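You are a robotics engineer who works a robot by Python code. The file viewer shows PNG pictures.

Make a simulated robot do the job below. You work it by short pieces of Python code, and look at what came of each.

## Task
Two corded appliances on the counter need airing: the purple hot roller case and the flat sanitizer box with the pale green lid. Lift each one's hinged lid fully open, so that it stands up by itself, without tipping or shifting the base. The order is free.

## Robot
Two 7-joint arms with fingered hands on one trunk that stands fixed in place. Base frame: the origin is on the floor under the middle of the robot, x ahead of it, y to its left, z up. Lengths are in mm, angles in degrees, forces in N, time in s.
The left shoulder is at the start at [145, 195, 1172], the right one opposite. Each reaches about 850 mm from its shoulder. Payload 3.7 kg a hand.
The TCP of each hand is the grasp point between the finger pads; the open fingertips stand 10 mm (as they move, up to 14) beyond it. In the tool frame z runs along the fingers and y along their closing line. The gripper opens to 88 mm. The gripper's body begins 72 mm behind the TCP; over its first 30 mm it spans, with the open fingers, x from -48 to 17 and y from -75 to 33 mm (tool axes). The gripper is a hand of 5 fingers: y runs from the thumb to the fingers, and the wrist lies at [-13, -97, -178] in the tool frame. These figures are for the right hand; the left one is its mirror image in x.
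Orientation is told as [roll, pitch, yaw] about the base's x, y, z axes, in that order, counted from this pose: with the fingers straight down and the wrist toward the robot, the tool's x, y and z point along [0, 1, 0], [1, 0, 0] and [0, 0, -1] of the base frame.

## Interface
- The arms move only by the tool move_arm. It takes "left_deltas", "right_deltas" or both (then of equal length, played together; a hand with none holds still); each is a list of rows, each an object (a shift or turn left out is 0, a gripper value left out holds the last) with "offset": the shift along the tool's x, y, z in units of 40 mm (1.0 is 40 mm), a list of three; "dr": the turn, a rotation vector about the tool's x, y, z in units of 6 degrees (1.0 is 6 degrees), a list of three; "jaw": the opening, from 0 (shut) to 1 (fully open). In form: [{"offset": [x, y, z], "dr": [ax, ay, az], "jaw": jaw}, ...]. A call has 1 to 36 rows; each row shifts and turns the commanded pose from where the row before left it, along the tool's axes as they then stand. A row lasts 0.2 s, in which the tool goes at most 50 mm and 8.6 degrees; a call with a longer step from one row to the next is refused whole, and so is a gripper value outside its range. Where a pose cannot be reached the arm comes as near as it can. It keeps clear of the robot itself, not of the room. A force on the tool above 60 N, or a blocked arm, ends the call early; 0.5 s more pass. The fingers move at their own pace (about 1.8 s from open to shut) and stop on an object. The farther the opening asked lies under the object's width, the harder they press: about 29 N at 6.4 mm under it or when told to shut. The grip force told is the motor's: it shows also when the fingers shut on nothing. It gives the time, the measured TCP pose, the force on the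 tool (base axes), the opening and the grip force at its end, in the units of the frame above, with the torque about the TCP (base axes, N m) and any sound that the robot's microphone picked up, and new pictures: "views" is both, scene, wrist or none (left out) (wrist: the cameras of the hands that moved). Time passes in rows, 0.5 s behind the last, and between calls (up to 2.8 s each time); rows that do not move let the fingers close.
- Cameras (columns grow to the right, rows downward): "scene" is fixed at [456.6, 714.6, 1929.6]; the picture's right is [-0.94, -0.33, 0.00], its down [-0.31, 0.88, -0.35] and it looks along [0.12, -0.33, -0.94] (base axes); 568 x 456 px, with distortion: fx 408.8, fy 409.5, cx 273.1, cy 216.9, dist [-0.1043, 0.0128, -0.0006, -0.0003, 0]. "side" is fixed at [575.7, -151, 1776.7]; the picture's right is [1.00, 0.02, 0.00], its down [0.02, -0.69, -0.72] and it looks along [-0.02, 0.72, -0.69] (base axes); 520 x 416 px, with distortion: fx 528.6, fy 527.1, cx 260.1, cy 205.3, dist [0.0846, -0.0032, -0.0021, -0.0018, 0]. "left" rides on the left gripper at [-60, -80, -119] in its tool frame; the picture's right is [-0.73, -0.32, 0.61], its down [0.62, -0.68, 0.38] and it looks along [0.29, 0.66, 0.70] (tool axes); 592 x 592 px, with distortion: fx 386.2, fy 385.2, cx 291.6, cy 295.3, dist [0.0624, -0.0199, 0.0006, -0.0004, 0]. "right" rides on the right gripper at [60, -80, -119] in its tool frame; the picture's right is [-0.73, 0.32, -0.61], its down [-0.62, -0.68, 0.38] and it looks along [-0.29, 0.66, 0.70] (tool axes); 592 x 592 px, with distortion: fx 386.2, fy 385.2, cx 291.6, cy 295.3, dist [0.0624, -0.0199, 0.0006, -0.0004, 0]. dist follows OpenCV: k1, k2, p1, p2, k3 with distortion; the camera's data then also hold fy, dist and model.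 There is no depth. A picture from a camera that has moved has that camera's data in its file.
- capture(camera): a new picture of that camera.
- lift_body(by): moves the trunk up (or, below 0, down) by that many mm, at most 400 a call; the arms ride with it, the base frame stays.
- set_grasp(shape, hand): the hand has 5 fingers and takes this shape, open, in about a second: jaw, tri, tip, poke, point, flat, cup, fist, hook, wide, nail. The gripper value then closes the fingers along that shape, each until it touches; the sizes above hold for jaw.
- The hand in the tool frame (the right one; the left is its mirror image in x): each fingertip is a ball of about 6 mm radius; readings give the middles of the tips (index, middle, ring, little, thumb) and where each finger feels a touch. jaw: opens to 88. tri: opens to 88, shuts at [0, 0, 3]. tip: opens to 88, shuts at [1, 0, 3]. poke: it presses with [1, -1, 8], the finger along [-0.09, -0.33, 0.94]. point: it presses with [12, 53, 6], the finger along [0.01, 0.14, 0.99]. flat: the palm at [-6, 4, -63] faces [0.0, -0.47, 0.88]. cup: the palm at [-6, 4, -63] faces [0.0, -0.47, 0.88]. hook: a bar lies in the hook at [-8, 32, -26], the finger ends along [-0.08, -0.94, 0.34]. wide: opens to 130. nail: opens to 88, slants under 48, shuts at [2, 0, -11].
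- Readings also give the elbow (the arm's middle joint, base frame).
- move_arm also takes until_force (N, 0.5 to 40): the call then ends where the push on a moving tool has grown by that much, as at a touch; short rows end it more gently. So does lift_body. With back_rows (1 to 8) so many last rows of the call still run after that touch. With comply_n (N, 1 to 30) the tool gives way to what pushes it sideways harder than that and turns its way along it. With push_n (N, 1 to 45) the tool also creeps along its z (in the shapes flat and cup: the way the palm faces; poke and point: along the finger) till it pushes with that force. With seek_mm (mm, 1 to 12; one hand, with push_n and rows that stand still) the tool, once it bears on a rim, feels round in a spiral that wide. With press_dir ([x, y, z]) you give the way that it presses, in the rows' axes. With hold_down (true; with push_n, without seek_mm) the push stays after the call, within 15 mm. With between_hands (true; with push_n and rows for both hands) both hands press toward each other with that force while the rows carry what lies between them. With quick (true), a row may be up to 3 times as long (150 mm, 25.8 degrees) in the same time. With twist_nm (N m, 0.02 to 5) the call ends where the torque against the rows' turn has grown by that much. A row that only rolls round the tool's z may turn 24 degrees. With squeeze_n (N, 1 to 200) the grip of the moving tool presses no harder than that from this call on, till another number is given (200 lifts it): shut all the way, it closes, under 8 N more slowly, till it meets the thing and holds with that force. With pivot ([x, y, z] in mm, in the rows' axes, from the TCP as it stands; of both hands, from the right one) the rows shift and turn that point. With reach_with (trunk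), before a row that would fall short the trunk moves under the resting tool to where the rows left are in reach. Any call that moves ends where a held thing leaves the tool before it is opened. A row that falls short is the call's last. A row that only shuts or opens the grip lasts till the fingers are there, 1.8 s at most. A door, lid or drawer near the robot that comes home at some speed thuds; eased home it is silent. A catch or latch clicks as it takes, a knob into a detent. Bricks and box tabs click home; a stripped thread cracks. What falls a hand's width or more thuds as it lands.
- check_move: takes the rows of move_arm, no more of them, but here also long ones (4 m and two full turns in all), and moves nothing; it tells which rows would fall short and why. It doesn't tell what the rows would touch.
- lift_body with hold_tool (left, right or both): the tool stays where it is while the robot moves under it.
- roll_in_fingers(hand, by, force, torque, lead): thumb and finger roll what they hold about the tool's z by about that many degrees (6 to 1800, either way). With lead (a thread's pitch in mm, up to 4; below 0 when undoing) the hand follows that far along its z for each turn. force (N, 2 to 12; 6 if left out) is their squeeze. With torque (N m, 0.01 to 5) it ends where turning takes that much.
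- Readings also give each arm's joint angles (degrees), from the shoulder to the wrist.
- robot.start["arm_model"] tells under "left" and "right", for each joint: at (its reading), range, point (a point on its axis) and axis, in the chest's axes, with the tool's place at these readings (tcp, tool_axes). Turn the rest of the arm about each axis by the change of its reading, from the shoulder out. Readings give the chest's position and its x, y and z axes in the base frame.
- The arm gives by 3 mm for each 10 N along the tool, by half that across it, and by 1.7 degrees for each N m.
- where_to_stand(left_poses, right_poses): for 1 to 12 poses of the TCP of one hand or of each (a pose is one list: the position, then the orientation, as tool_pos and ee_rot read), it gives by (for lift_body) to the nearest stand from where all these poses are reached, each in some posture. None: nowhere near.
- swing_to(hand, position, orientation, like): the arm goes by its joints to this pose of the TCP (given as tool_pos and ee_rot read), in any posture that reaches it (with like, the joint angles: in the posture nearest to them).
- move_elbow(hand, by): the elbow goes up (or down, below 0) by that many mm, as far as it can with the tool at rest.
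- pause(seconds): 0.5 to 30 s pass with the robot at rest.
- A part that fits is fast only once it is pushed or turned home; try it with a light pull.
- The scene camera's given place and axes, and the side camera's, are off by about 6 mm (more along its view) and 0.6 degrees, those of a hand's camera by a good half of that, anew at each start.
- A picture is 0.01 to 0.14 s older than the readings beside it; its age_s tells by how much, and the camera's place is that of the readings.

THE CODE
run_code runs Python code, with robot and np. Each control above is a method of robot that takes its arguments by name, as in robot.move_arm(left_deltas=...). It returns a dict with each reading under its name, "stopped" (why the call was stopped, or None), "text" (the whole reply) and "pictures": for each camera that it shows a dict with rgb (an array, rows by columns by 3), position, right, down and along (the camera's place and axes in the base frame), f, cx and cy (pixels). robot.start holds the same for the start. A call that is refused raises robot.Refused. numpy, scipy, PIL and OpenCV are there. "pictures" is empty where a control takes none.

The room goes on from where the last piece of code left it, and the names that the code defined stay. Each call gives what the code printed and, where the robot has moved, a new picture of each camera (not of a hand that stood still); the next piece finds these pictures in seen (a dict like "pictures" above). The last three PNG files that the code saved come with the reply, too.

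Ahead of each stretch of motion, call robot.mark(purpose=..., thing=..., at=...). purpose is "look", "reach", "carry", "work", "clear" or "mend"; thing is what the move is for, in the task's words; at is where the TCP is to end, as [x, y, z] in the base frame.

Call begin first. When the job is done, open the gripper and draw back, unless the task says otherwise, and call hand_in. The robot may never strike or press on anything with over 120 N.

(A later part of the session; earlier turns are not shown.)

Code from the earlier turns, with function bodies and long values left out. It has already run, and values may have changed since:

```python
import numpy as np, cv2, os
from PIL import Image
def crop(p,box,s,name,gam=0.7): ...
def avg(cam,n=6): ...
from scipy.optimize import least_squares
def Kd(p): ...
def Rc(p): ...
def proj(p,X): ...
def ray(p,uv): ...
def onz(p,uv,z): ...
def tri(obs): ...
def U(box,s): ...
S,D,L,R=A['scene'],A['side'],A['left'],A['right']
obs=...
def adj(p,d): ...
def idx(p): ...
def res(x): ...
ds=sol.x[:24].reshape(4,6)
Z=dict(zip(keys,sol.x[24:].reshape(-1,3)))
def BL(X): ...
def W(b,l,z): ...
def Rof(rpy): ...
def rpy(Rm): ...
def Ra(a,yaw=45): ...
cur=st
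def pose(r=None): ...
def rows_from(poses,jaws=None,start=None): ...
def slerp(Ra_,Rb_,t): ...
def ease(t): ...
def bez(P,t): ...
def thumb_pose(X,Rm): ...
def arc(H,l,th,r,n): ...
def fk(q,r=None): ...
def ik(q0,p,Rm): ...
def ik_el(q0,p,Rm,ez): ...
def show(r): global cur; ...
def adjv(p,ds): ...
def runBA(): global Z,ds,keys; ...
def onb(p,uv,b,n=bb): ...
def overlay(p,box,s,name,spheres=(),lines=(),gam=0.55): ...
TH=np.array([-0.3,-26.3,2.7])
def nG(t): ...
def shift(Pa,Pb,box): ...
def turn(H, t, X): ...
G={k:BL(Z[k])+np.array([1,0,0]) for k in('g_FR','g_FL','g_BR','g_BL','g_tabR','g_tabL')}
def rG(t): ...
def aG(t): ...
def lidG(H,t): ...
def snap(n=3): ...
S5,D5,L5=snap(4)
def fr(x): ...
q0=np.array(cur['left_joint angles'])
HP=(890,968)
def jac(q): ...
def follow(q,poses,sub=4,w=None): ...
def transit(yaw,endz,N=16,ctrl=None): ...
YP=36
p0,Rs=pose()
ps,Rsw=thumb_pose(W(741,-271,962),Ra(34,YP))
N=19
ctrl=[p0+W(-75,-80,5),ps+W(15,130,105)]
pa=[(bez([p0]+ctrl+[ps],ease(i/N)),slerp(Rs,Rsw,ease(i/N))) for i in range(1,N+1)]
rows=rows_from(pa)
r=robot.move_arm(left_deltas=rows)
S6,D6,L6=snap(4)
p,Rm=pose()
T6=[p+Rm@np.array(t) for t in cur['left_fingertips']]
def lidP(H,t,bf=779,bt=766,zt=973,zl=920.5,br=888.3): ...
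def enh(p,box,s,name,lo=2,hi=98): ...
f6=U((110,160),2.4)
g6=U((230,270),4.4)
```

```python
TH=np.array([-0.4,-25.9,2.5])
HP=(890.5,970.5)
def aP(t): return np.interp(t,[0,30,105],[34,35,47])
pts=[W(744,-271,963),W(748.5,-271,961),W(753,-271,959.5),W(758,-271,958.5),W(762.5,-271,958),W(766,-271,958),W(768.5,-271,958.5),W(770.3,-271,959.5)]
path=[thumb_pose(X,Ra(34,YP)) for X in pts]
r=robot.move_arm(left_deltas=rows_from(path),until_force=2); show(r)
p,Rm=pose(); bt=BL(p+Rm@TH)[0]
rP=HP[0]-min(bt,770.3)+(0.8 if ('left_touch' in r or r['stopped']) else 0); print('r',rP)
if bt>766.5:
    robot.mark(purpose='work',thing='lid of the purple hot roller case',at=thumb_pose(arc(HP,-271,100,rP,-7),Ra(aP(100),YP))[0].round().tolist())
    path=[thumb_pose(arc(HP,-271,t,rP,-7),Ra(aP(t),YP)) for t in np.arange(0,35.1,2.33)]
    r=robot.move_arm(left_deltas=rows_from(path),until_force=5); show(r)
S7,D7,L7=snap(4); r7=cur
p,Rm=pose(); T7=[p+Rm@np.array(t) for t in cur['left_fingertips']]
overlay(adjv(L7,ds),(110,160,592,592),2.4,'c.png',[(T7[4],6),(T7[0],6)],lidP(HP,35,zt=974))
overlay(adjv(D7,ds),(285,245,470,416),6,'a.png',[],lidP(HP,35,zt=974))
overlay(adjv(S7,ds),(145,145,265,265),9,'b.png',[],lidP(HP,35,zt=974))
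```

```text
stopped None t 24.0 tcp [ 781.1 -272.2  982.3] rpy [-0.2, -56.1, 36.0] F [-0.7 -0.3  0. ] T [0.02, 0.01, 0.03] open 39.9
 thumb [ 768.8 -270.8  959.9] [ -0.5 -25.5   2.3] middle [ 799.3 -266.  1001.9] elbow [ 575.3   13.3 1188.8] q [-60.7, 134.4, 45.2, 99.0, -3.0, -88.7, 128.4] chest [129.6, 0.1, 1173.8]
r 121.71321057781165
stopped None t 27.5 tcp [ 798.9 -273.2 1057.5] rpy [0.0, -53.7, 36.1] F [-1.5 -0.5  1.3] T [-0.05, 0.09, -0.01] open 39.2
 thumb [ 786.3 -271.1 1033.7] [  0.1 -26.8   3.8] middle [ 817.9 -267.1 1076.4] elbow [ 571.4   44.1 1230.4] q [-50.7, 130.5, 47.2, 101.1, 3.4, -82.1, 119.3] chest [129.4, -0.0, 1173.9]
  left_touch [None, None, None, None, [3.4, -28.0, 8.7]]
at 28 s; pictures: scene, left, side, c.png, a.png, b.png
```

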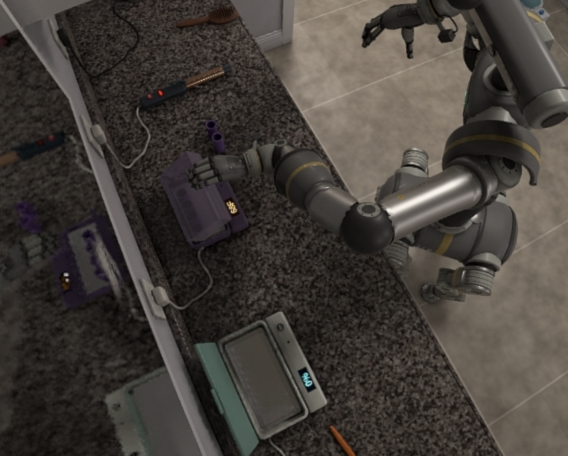

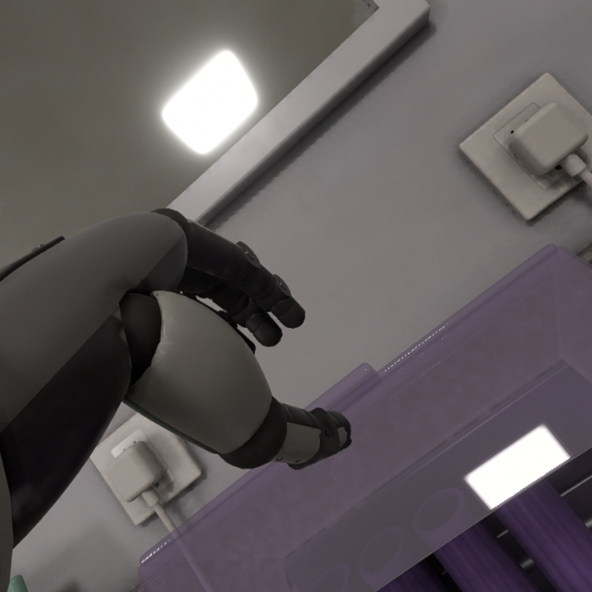

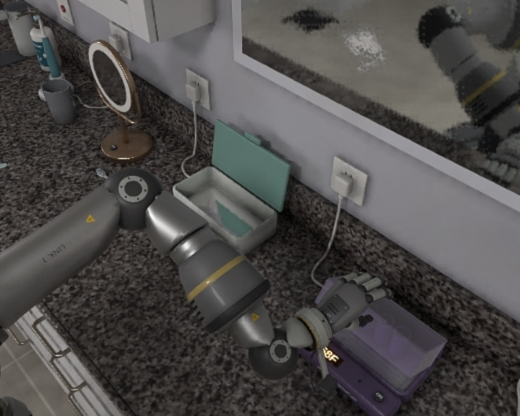

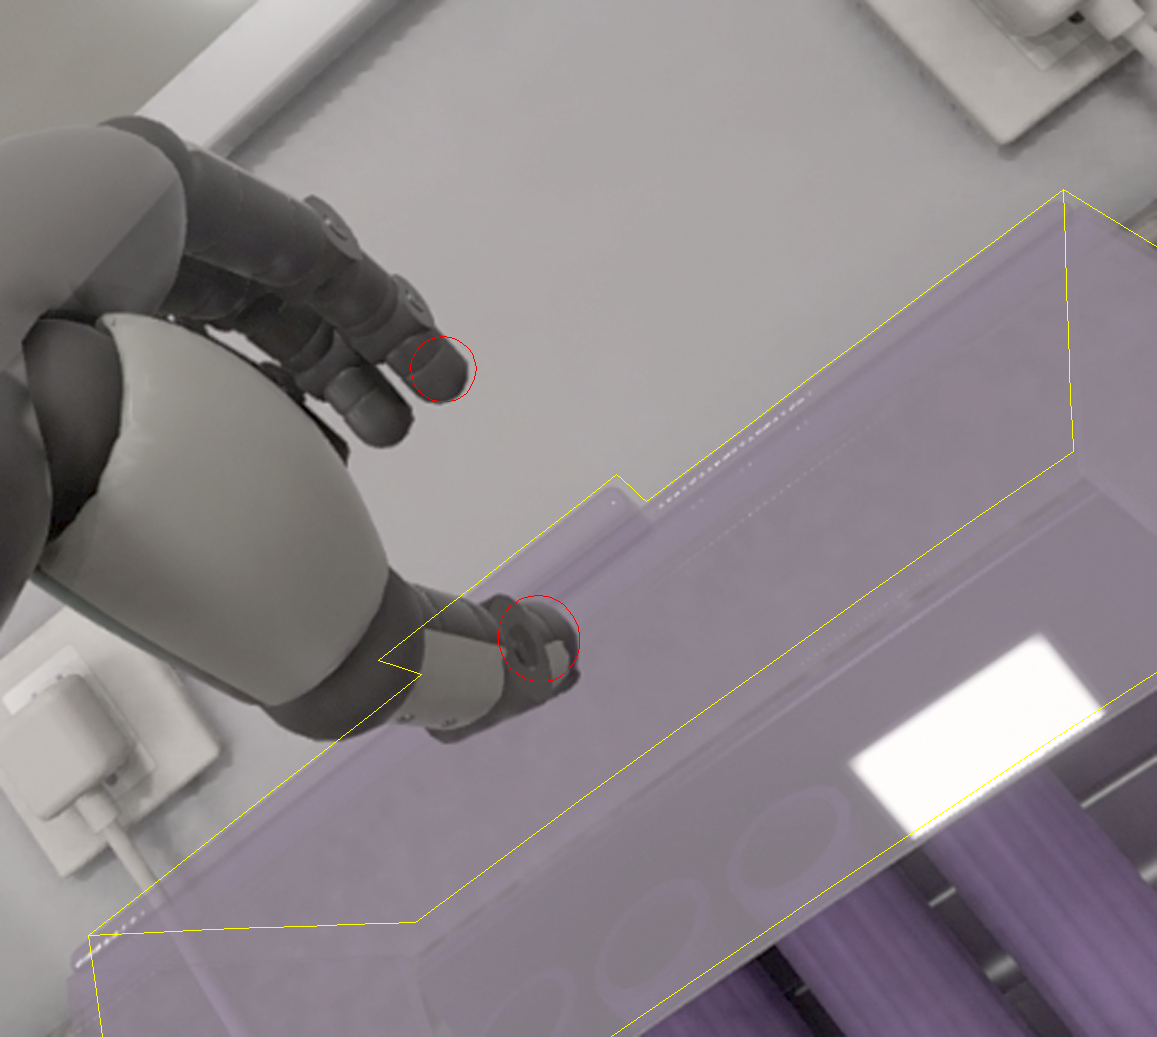

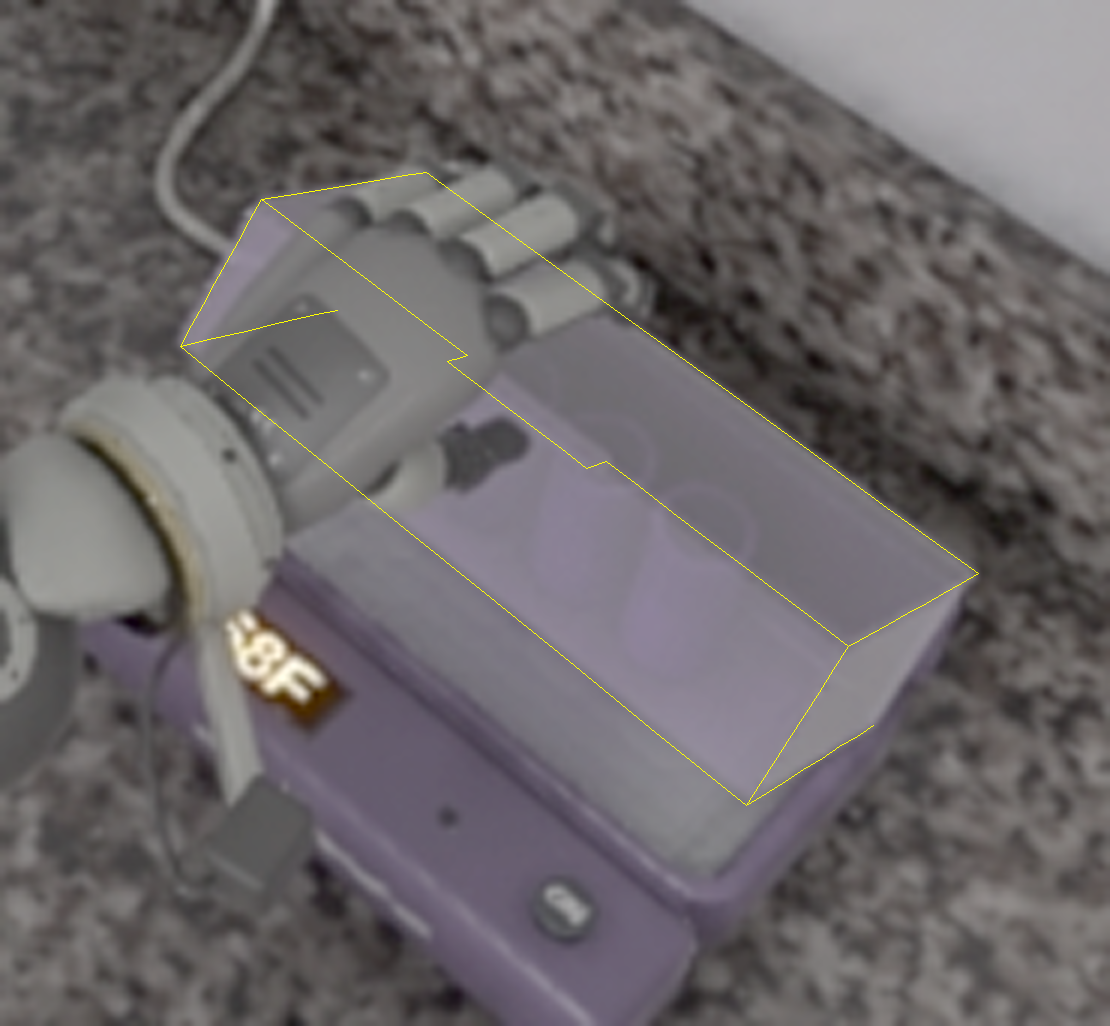

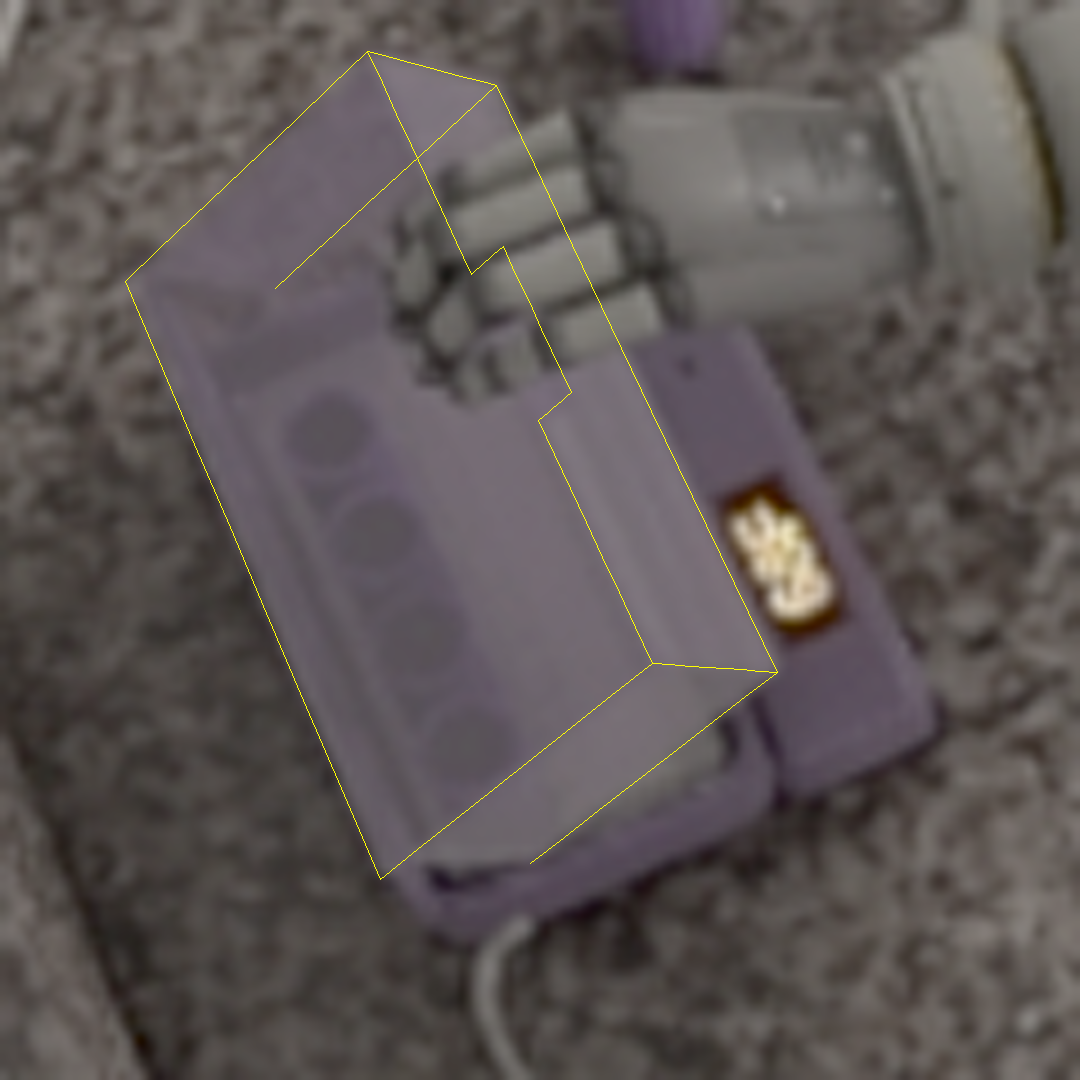

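```python
print('purple base',shift(D,D7,(368,385,392,408)),shift(S,S7,(226,198,242,218)))
h7=U((285,245),6); k7=U((145,145),9)
Pp={k:BL(Z[k]) for k in Z if k[:2]=='p_'}
o7=[(L7,'p_FR',f6(1062,196)),(L7,'p_FL',f6(72,952)),(L7,'p_tabR',f6(615,482)),(D7,'p_FR',h7(846,648)),(D7,'p_FL',h7(250,208)),(D7,'p_BR',h7(975,577)),(D7,'p_lowFR',h7(745,803)),(D7,'p_lowFL',h7(180,345)),(S7,'p_FR',k7(368,50)),(S7,'p_lowFR',k7(497,88)),(S7,'p_lowFL',k7(780,675)),(S7,'p_BR',k7(126,283))]
def fr(x): return np.concatenate([(proj(adjv(p,ds),turn(x[:2],x[2],Pp[k]))[0]-uv)/(2.5 if p is L7 else .5) for p,k,uv in o7])
s=least_squares(fr,[890,970,35],loss='soft_l1'); print(s.x,s.fun)
Hf=s.x[:2]; t=np.radians(s.x[2]); X=BL(T7[4]); d=np.array([X[0]-Hf[0],X[2]-Hf[1]])
print('thumb r,n',d@[-np.cos(t),np.sin(t)],d@[np.sin(t),np.cos(t)],'skirt r',Hf[0]-778.5)
print(np.sqrt(np.diag(np.linalg.inv(s.jac.T@s.jac))))
```

```text
purple base ([-0.02, -0.03], 0.989) ([0.0, 0.01], 0.99)
[889.4 970.5  34.7] [ 1.7 -0.2  2.3 -1.7  0.8 -1.6  0.2  0.8  2.7 -1.6  0.2 -0.9 -0.9  2.8 -0.6 -0.1  0.4  0.5  0.6 -0.  -0.5 -0.8  0.3 -0.2]
thumb r,n 120.77620313154577 -6.699772265090942 skirt r 110.91919213835808
[2.  1.  0.6]
at 28 s; pictures: none, as the robot has not moved
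```

```python
def rPf(t): return np.interp(t,[35,45,70,100],[121.9,122.5,122.3,121.5])
ths=list(np.arange(37,87.1,2.27))+[88.8,90.3,91.6,92.8,93.9,95,96,97]
path=[thumb_pose(arc(HP,-271,t,rPf(t),-7),Ra(aP(t),YP)) for t in ths]
rows=rows_from(path); print(len(rows), robot.check_move(left_deltas=rows)['text'][:80])
r=robot.move_arm(left_deltas=rows,until_force=3.5); show(r)
S8,D8,L8=snap(4); r8=cur
p,Rm=pose(); T8=[p+Rm@np.array(t) for t in cur['left_fingertips']]
print('purple base',shift(D,D8,(368,385,392,408)),shift(S,S8,(226,198,242,218)))
overlay(adjv(L8,ds),(110,160,592,592),2.4,'c.png',[(T8[4],6),(T8[0],6)],lidP(HP,97,zt=974))
overlay(adjv(D8,ds),(295,215,500,416),5,'a.png',[],lidP(HP,97,zt=974))
overlay(adjv(S8,ds),(115,125,265,265),7,'b.png',[],lidP(HP,97,zt=974))
```

```text
31 every row is in reach
left fingertips at the last pose, as now bent (base frame)
stopped None t 34.1 tcp [ 916.3 -272.  1113. ] rpy [0.1, -44.7, 36.2] F [-0.1 -0.6  0.3] T [0.02, 0.01, 0.01] open 40.1
 thumb [ 899.7 -268.9 1093. ] [  0.5 -26.1   2.3] middle [ 938.1 -266.3 1128.9] elbow [ 565.5   21.5 1246.1] q [-47.9, 134.3, 50.0, 72.7, 21.0, -53.6, 104.3] chest [129.5, 0.1, 1173.8]
purple base ([-0.01, -0.02], 0.99) ([-0.01, 0.01], 0.999)
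at 34 s; pictures: scene, left, side, c.png, a.png, b.png
```

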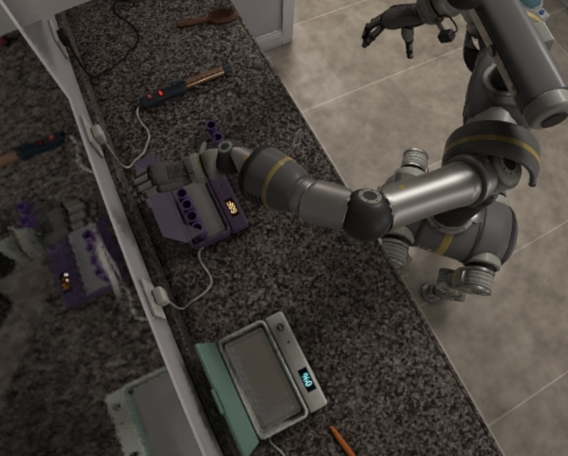

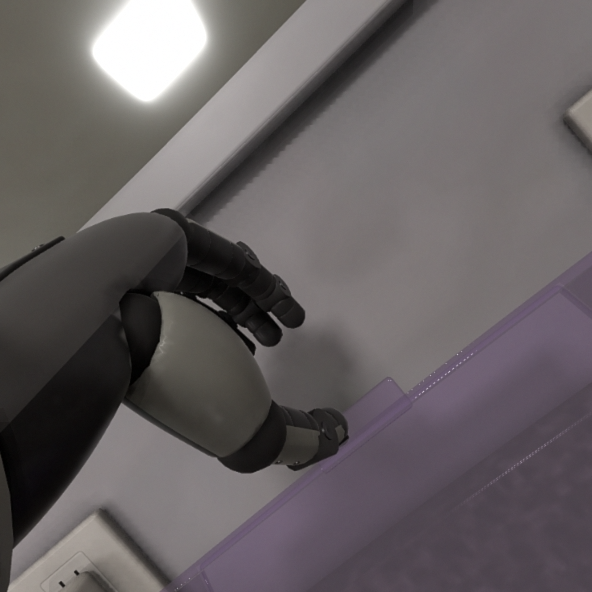

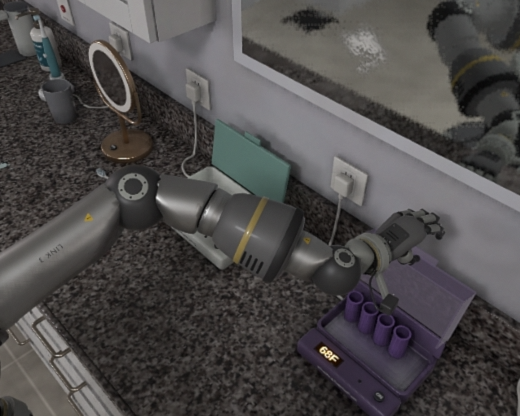

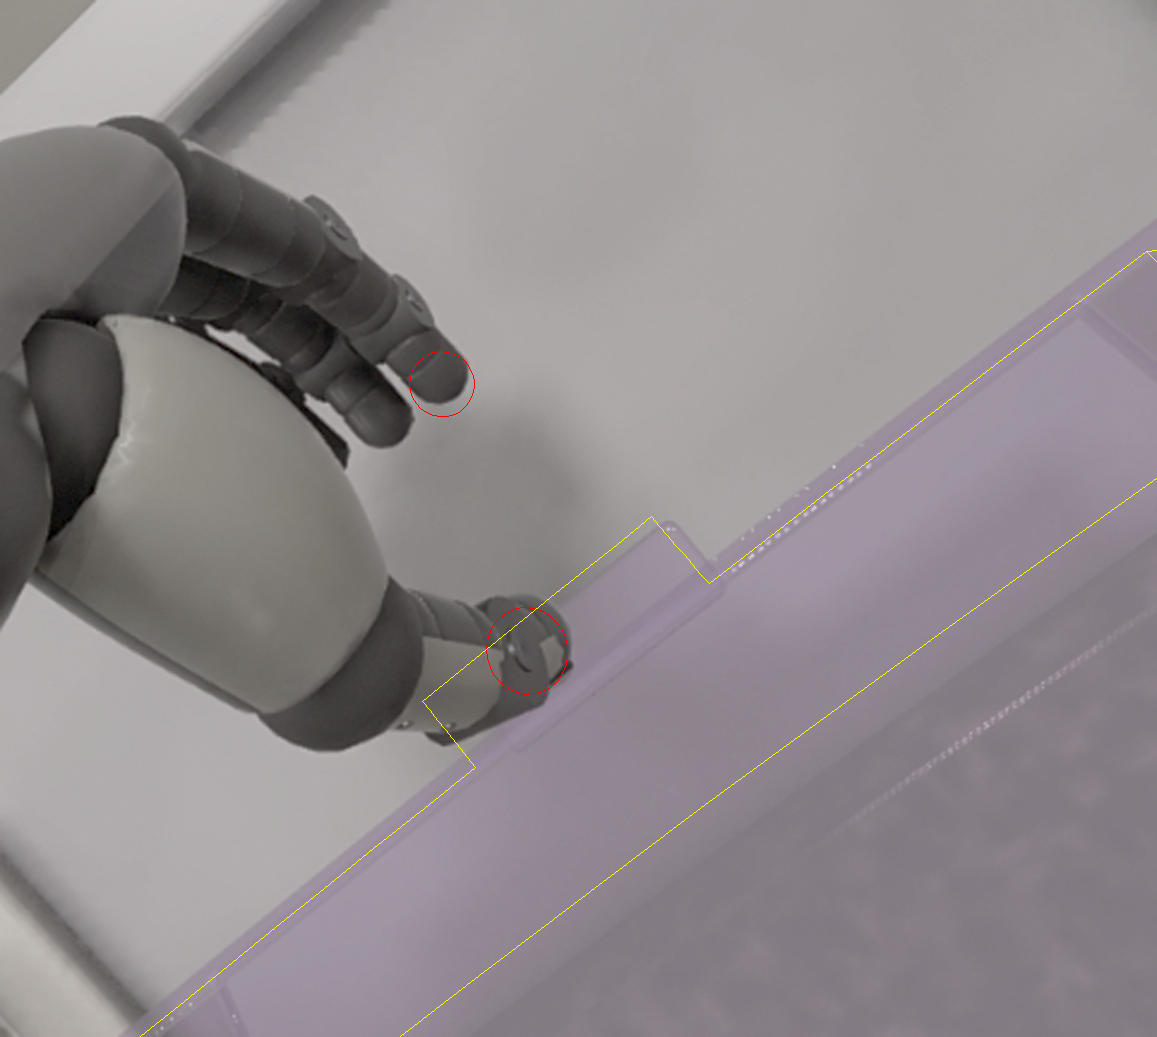

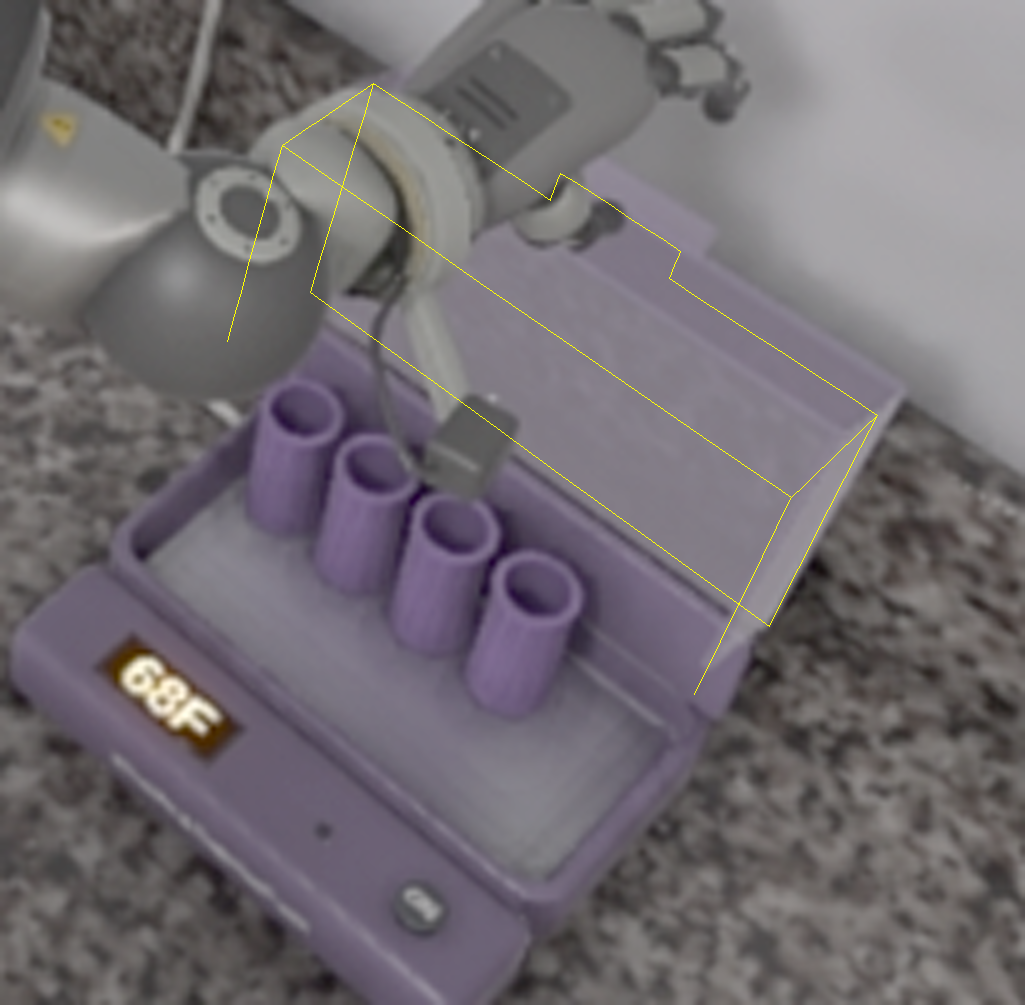

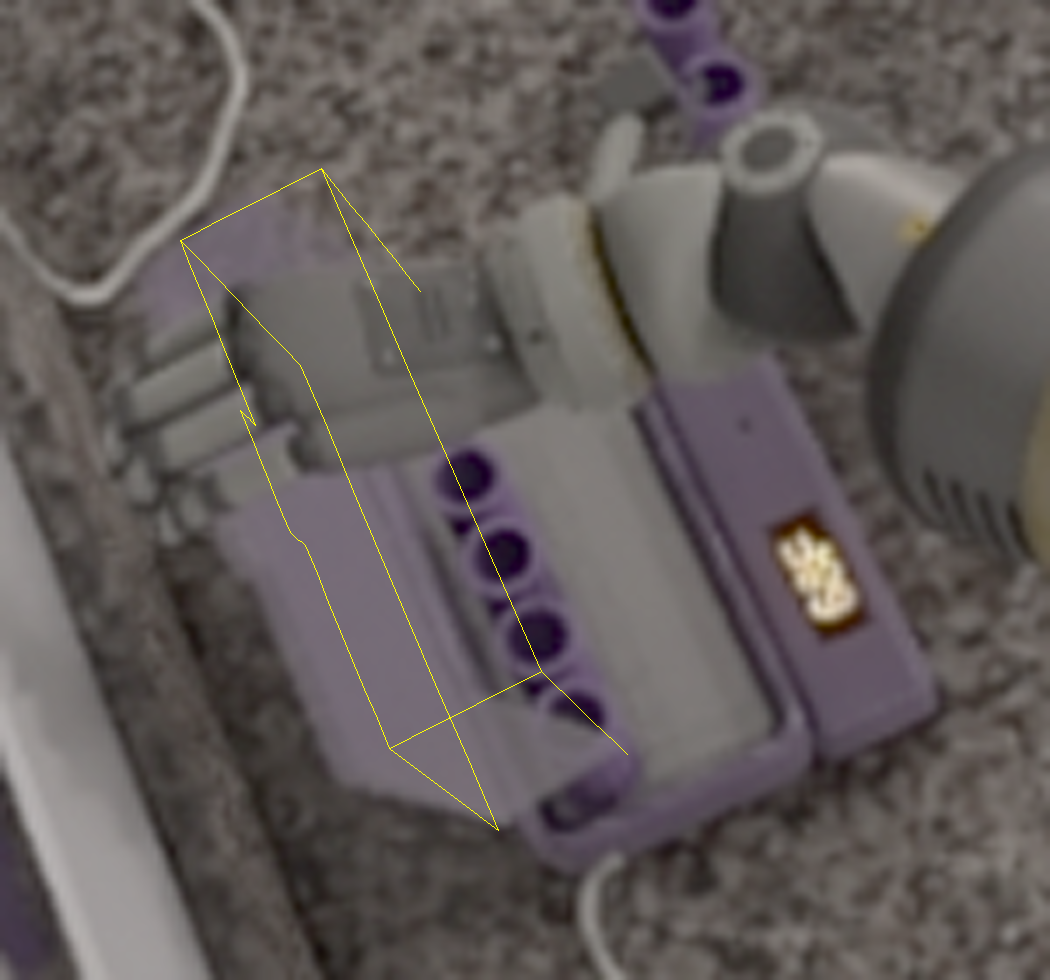

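```python
p0,Rs=pose(); N=13
pe,Re=thumb_pose(W(735,-150,1180),Ra(42,32))
pa=[(bez([p0,p0+W(-45,0,62),pe+W(45,-50,0),pe],ease(i/N)),slerp(Rs,Re,ease(i/N))) for i in range(1,N+1)]
jaws=[0.45]*5+[0.55,0.66,0.77,0.88,1,1,1,1]
qs=follow(cur['left_joint angles'],pa)
for (p,Rm),q in list(zip(pa,qs))[::2]:
    a,B,o=fk(q); print(q.round(),'thumb',BL(a+B@TH).round(),'elbow',BL(o[3]).round(),'wrist',BL(o[5]).round())
rows=rows_from(pa,jaws); c=robot.check_move(left_deltas=rows)['text']; print(c[:60],[round(np.linalg.norm(r['offset'])*40) for r in rows])
if c.startswith('every row'):
    robot.mark(purpose='clear',thing='lid of the purple hot roller case',at=pe.round().tolist())
    r=robot.move_arm(left_deltas=rows); show(r)
    S9,D9,L9=snap(5)
    print('purple lid change',shift(D8,D9,(450,280,480,330)))
    crop(D9,(150,100,500,416),3.2,'a.png',0.6)
    crop(S9,(110,120,345,456),3.2,'b.png',0.6)
```

```text
[-47. 134.  50.  74.  21. -54. 104.] thumb [ 898. -270. 1096.] elbow [ 567.   25. 1248.] wrist [ 724. -230. 1174.]
[-43. 132.  50.  79.  22. -57. 102.] thumb [ 880. -266. 1116.] elbow [ 564.   41. 1259.] wrist [ 707. -225. 1193.]
[-37. 127.  50.  90.  22. -62. 100.] thumb [ 848. -250. 1143.] elbow [ 558.   75. 1271.] wrist [ 674. -206. 1217.]
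[-30. 120.  49. 103.  21. -67.  96.] thumb [ 807. -220. 1164.] elbow [ 548.  122. 1272.] wrist [ 633. -173. 1237.]
[-24. 111.  48. 114.  20. -72.  92.] thumb [ 769. -186. 1176.] elbow [ 535.  167. 1257.] wrist [ 595. -136. 1246.]
[-20. 105.  48. 122.  20. -74.  88.] thumb [ 744. -160. 1180.] elbow [ 525.  198. 1237.] wrist [ 570. -107. 1248.]
[-19. 102.  48. 124.  19. -75.  86.] thumb [ 735. -150. 1180.] elbow [ 521.  209. 1227.] wrist [ 561.  -97. 1248.]
every row is in reach
left fingertips at the last pose, as n [4, 11, 16, 21, 24, 27, 28, 28, 25, 21, 16, 10, 3]
stopped None t 37.3 tcp [ 750.7 -153.1 1199.5] rpy [0.3, -48.0, 31.6] F [ 0.1 -0.2  0.2] T [-0.03, -0.03, -0.01] open 87.9
 thumb [ 719.  -145.2 1162. ] [  0.3 -49.8   0.8] middle [ 787.5 -151.9 1234.3] elbow [ 519.2  210.9 1229.1] q [-17.5, 102.3, 46.8, 124.3, 19.1, -74.8, 86.3] chest [129.6, 0.1, 1173.8]
purple lid change ([0.71, 0.5], 0.953)
at 37 s; pictures: scene, left, side, a.png, b.png
```

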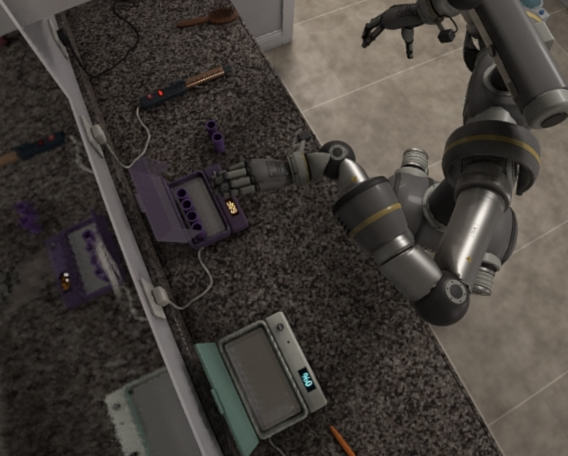

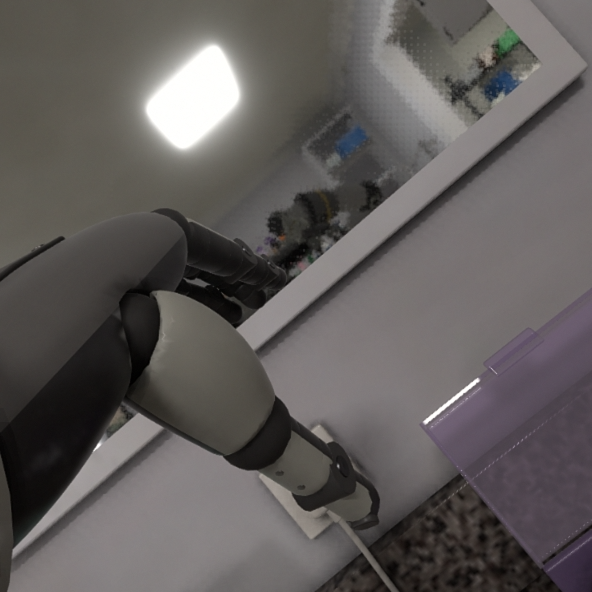

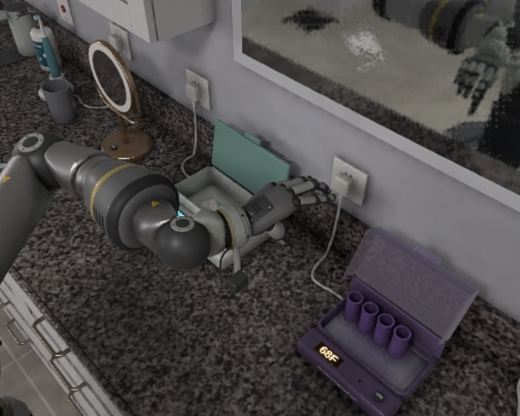

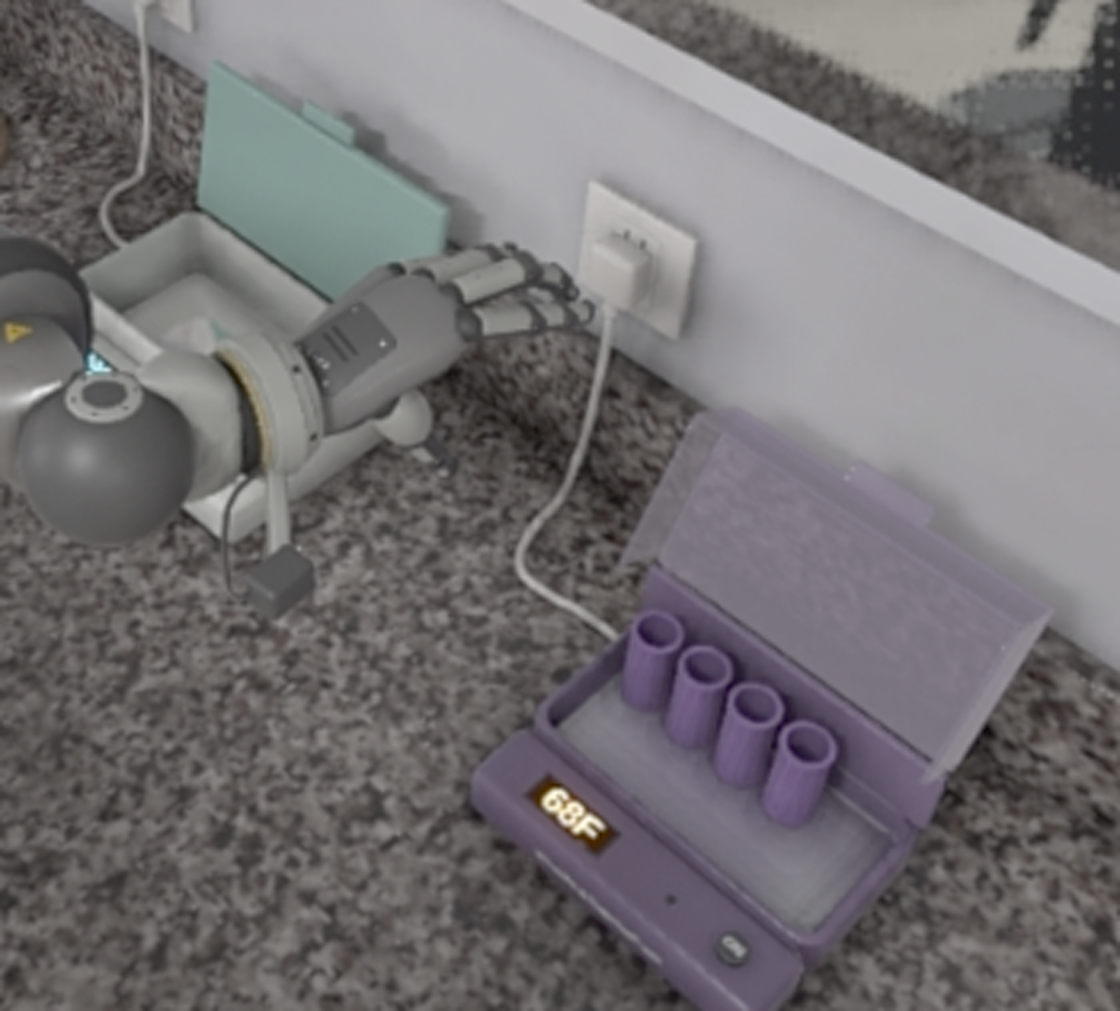

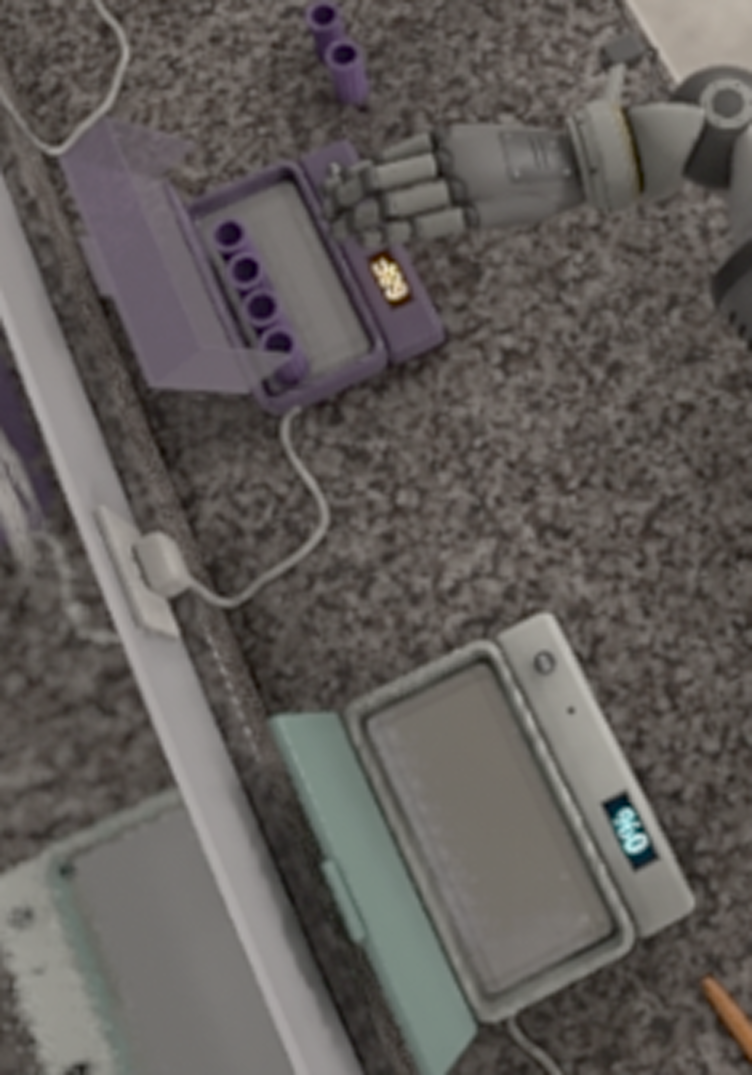

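```python
u=U((150,100),3.2); v=U((110,120),3.2)
oP=[(D9,'p_FR',u(1053,612)),(D9,'p_FL',u(735,406)),(D9,'p_tabR',u(936,510)),(S9,'p_FR',v(63,154)),(S9,'p_FL',v(152,387))]
s=least_squares(lambda x:np.concatenate([proj(adjv(p,ds),turn(HP,x[0],Pp[k]))[0]-uv for p,k,uv in oP]),[105]); print('purple angle',s.x,s.fun)
oG=[(D9,'g_FR',u(450,208)),(D9,'g_FL',u(217,62)),(S9,'g_FR',v(272,718))]
s=least_squares(lambda x:np.concatenate([proj(adjv(p,ds),turn((925.7,944.1),x[0],G[k]))[0]-uv for p,k,uv in oG]),[100]); print('green angle',s.x,s.fun)
print('green lid since release',shift(S5,S9,(188,335,212,370)),shift(S6,S9,(188,335,212,370)))
print('green base',shift(S,S9,(274,316,290,334)),shift(S,S9,(305,385,332,415)))
print('purple base',shift(D,D9,(368,385,392,408)),shift(D,D9,(305,345,345,372)))
print('loose rollers',shift(S,S9,(202,116,230,158)))
S10,D10,L10=snap(4); print('still?',shift(D9,D10,(450,280,480,330)))
```

```text
purple angle [115.] [ 0.3 -0.5  0.6 -0.7 -0.1 -1.1 -0.7 -1.3 -0.2 -1.6]
green angle [98.4] [-0.   0.4 -0.1 -1.8  0.  -0.2]
green lid since release ([-0.35, 0.48], 0.957) ([-0.13, 0.2], 0.985)
green base ([-0.46, 0.09], 0.917) ([-0.39, 0.32], 0.969)
purple base ([-0.03, -0.01], 0.99) ([0.01, -0.01], 0.999)
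loose rollers ([0.01, -0.0], 0.998)
still? ([0.01, -0.0], 1.0)
at 37 s; pictures: none, as the robot has not moved
```

```python
for n,Dx in (('D7',D7),('D8',D8),('D9',D9)):
    print(n,shift(D6,Dx,(208,114,240,145)),shift(D6,Dx,(240,126,268,150)))
for n,Sx in (('S7',S7),('S8',S8),('S9',S9)):
    print(n,shift(S6,Sx,(190,337,222,400)))
```

```text
D7 ([0.01, 0.04], 0.996) ([-0.03, -0.01], 0.991)
D8 ([-0.02, 0.09], 0.996) ([-0.06, -0.05], 0.992)
D9 ([-0.01, 0.09], 0.996) ([0.04, 0.07], 0.987)
S7 ([0.03, 0.19], 0.991)
S8 ([-0.14, 0.05], 0.981)
S9 ([-0.02, 0.18], 0.987)
at 37 s; pictures: none, as the robot has not moved
```

Request:
hand_in()

```text
Handed in.
```

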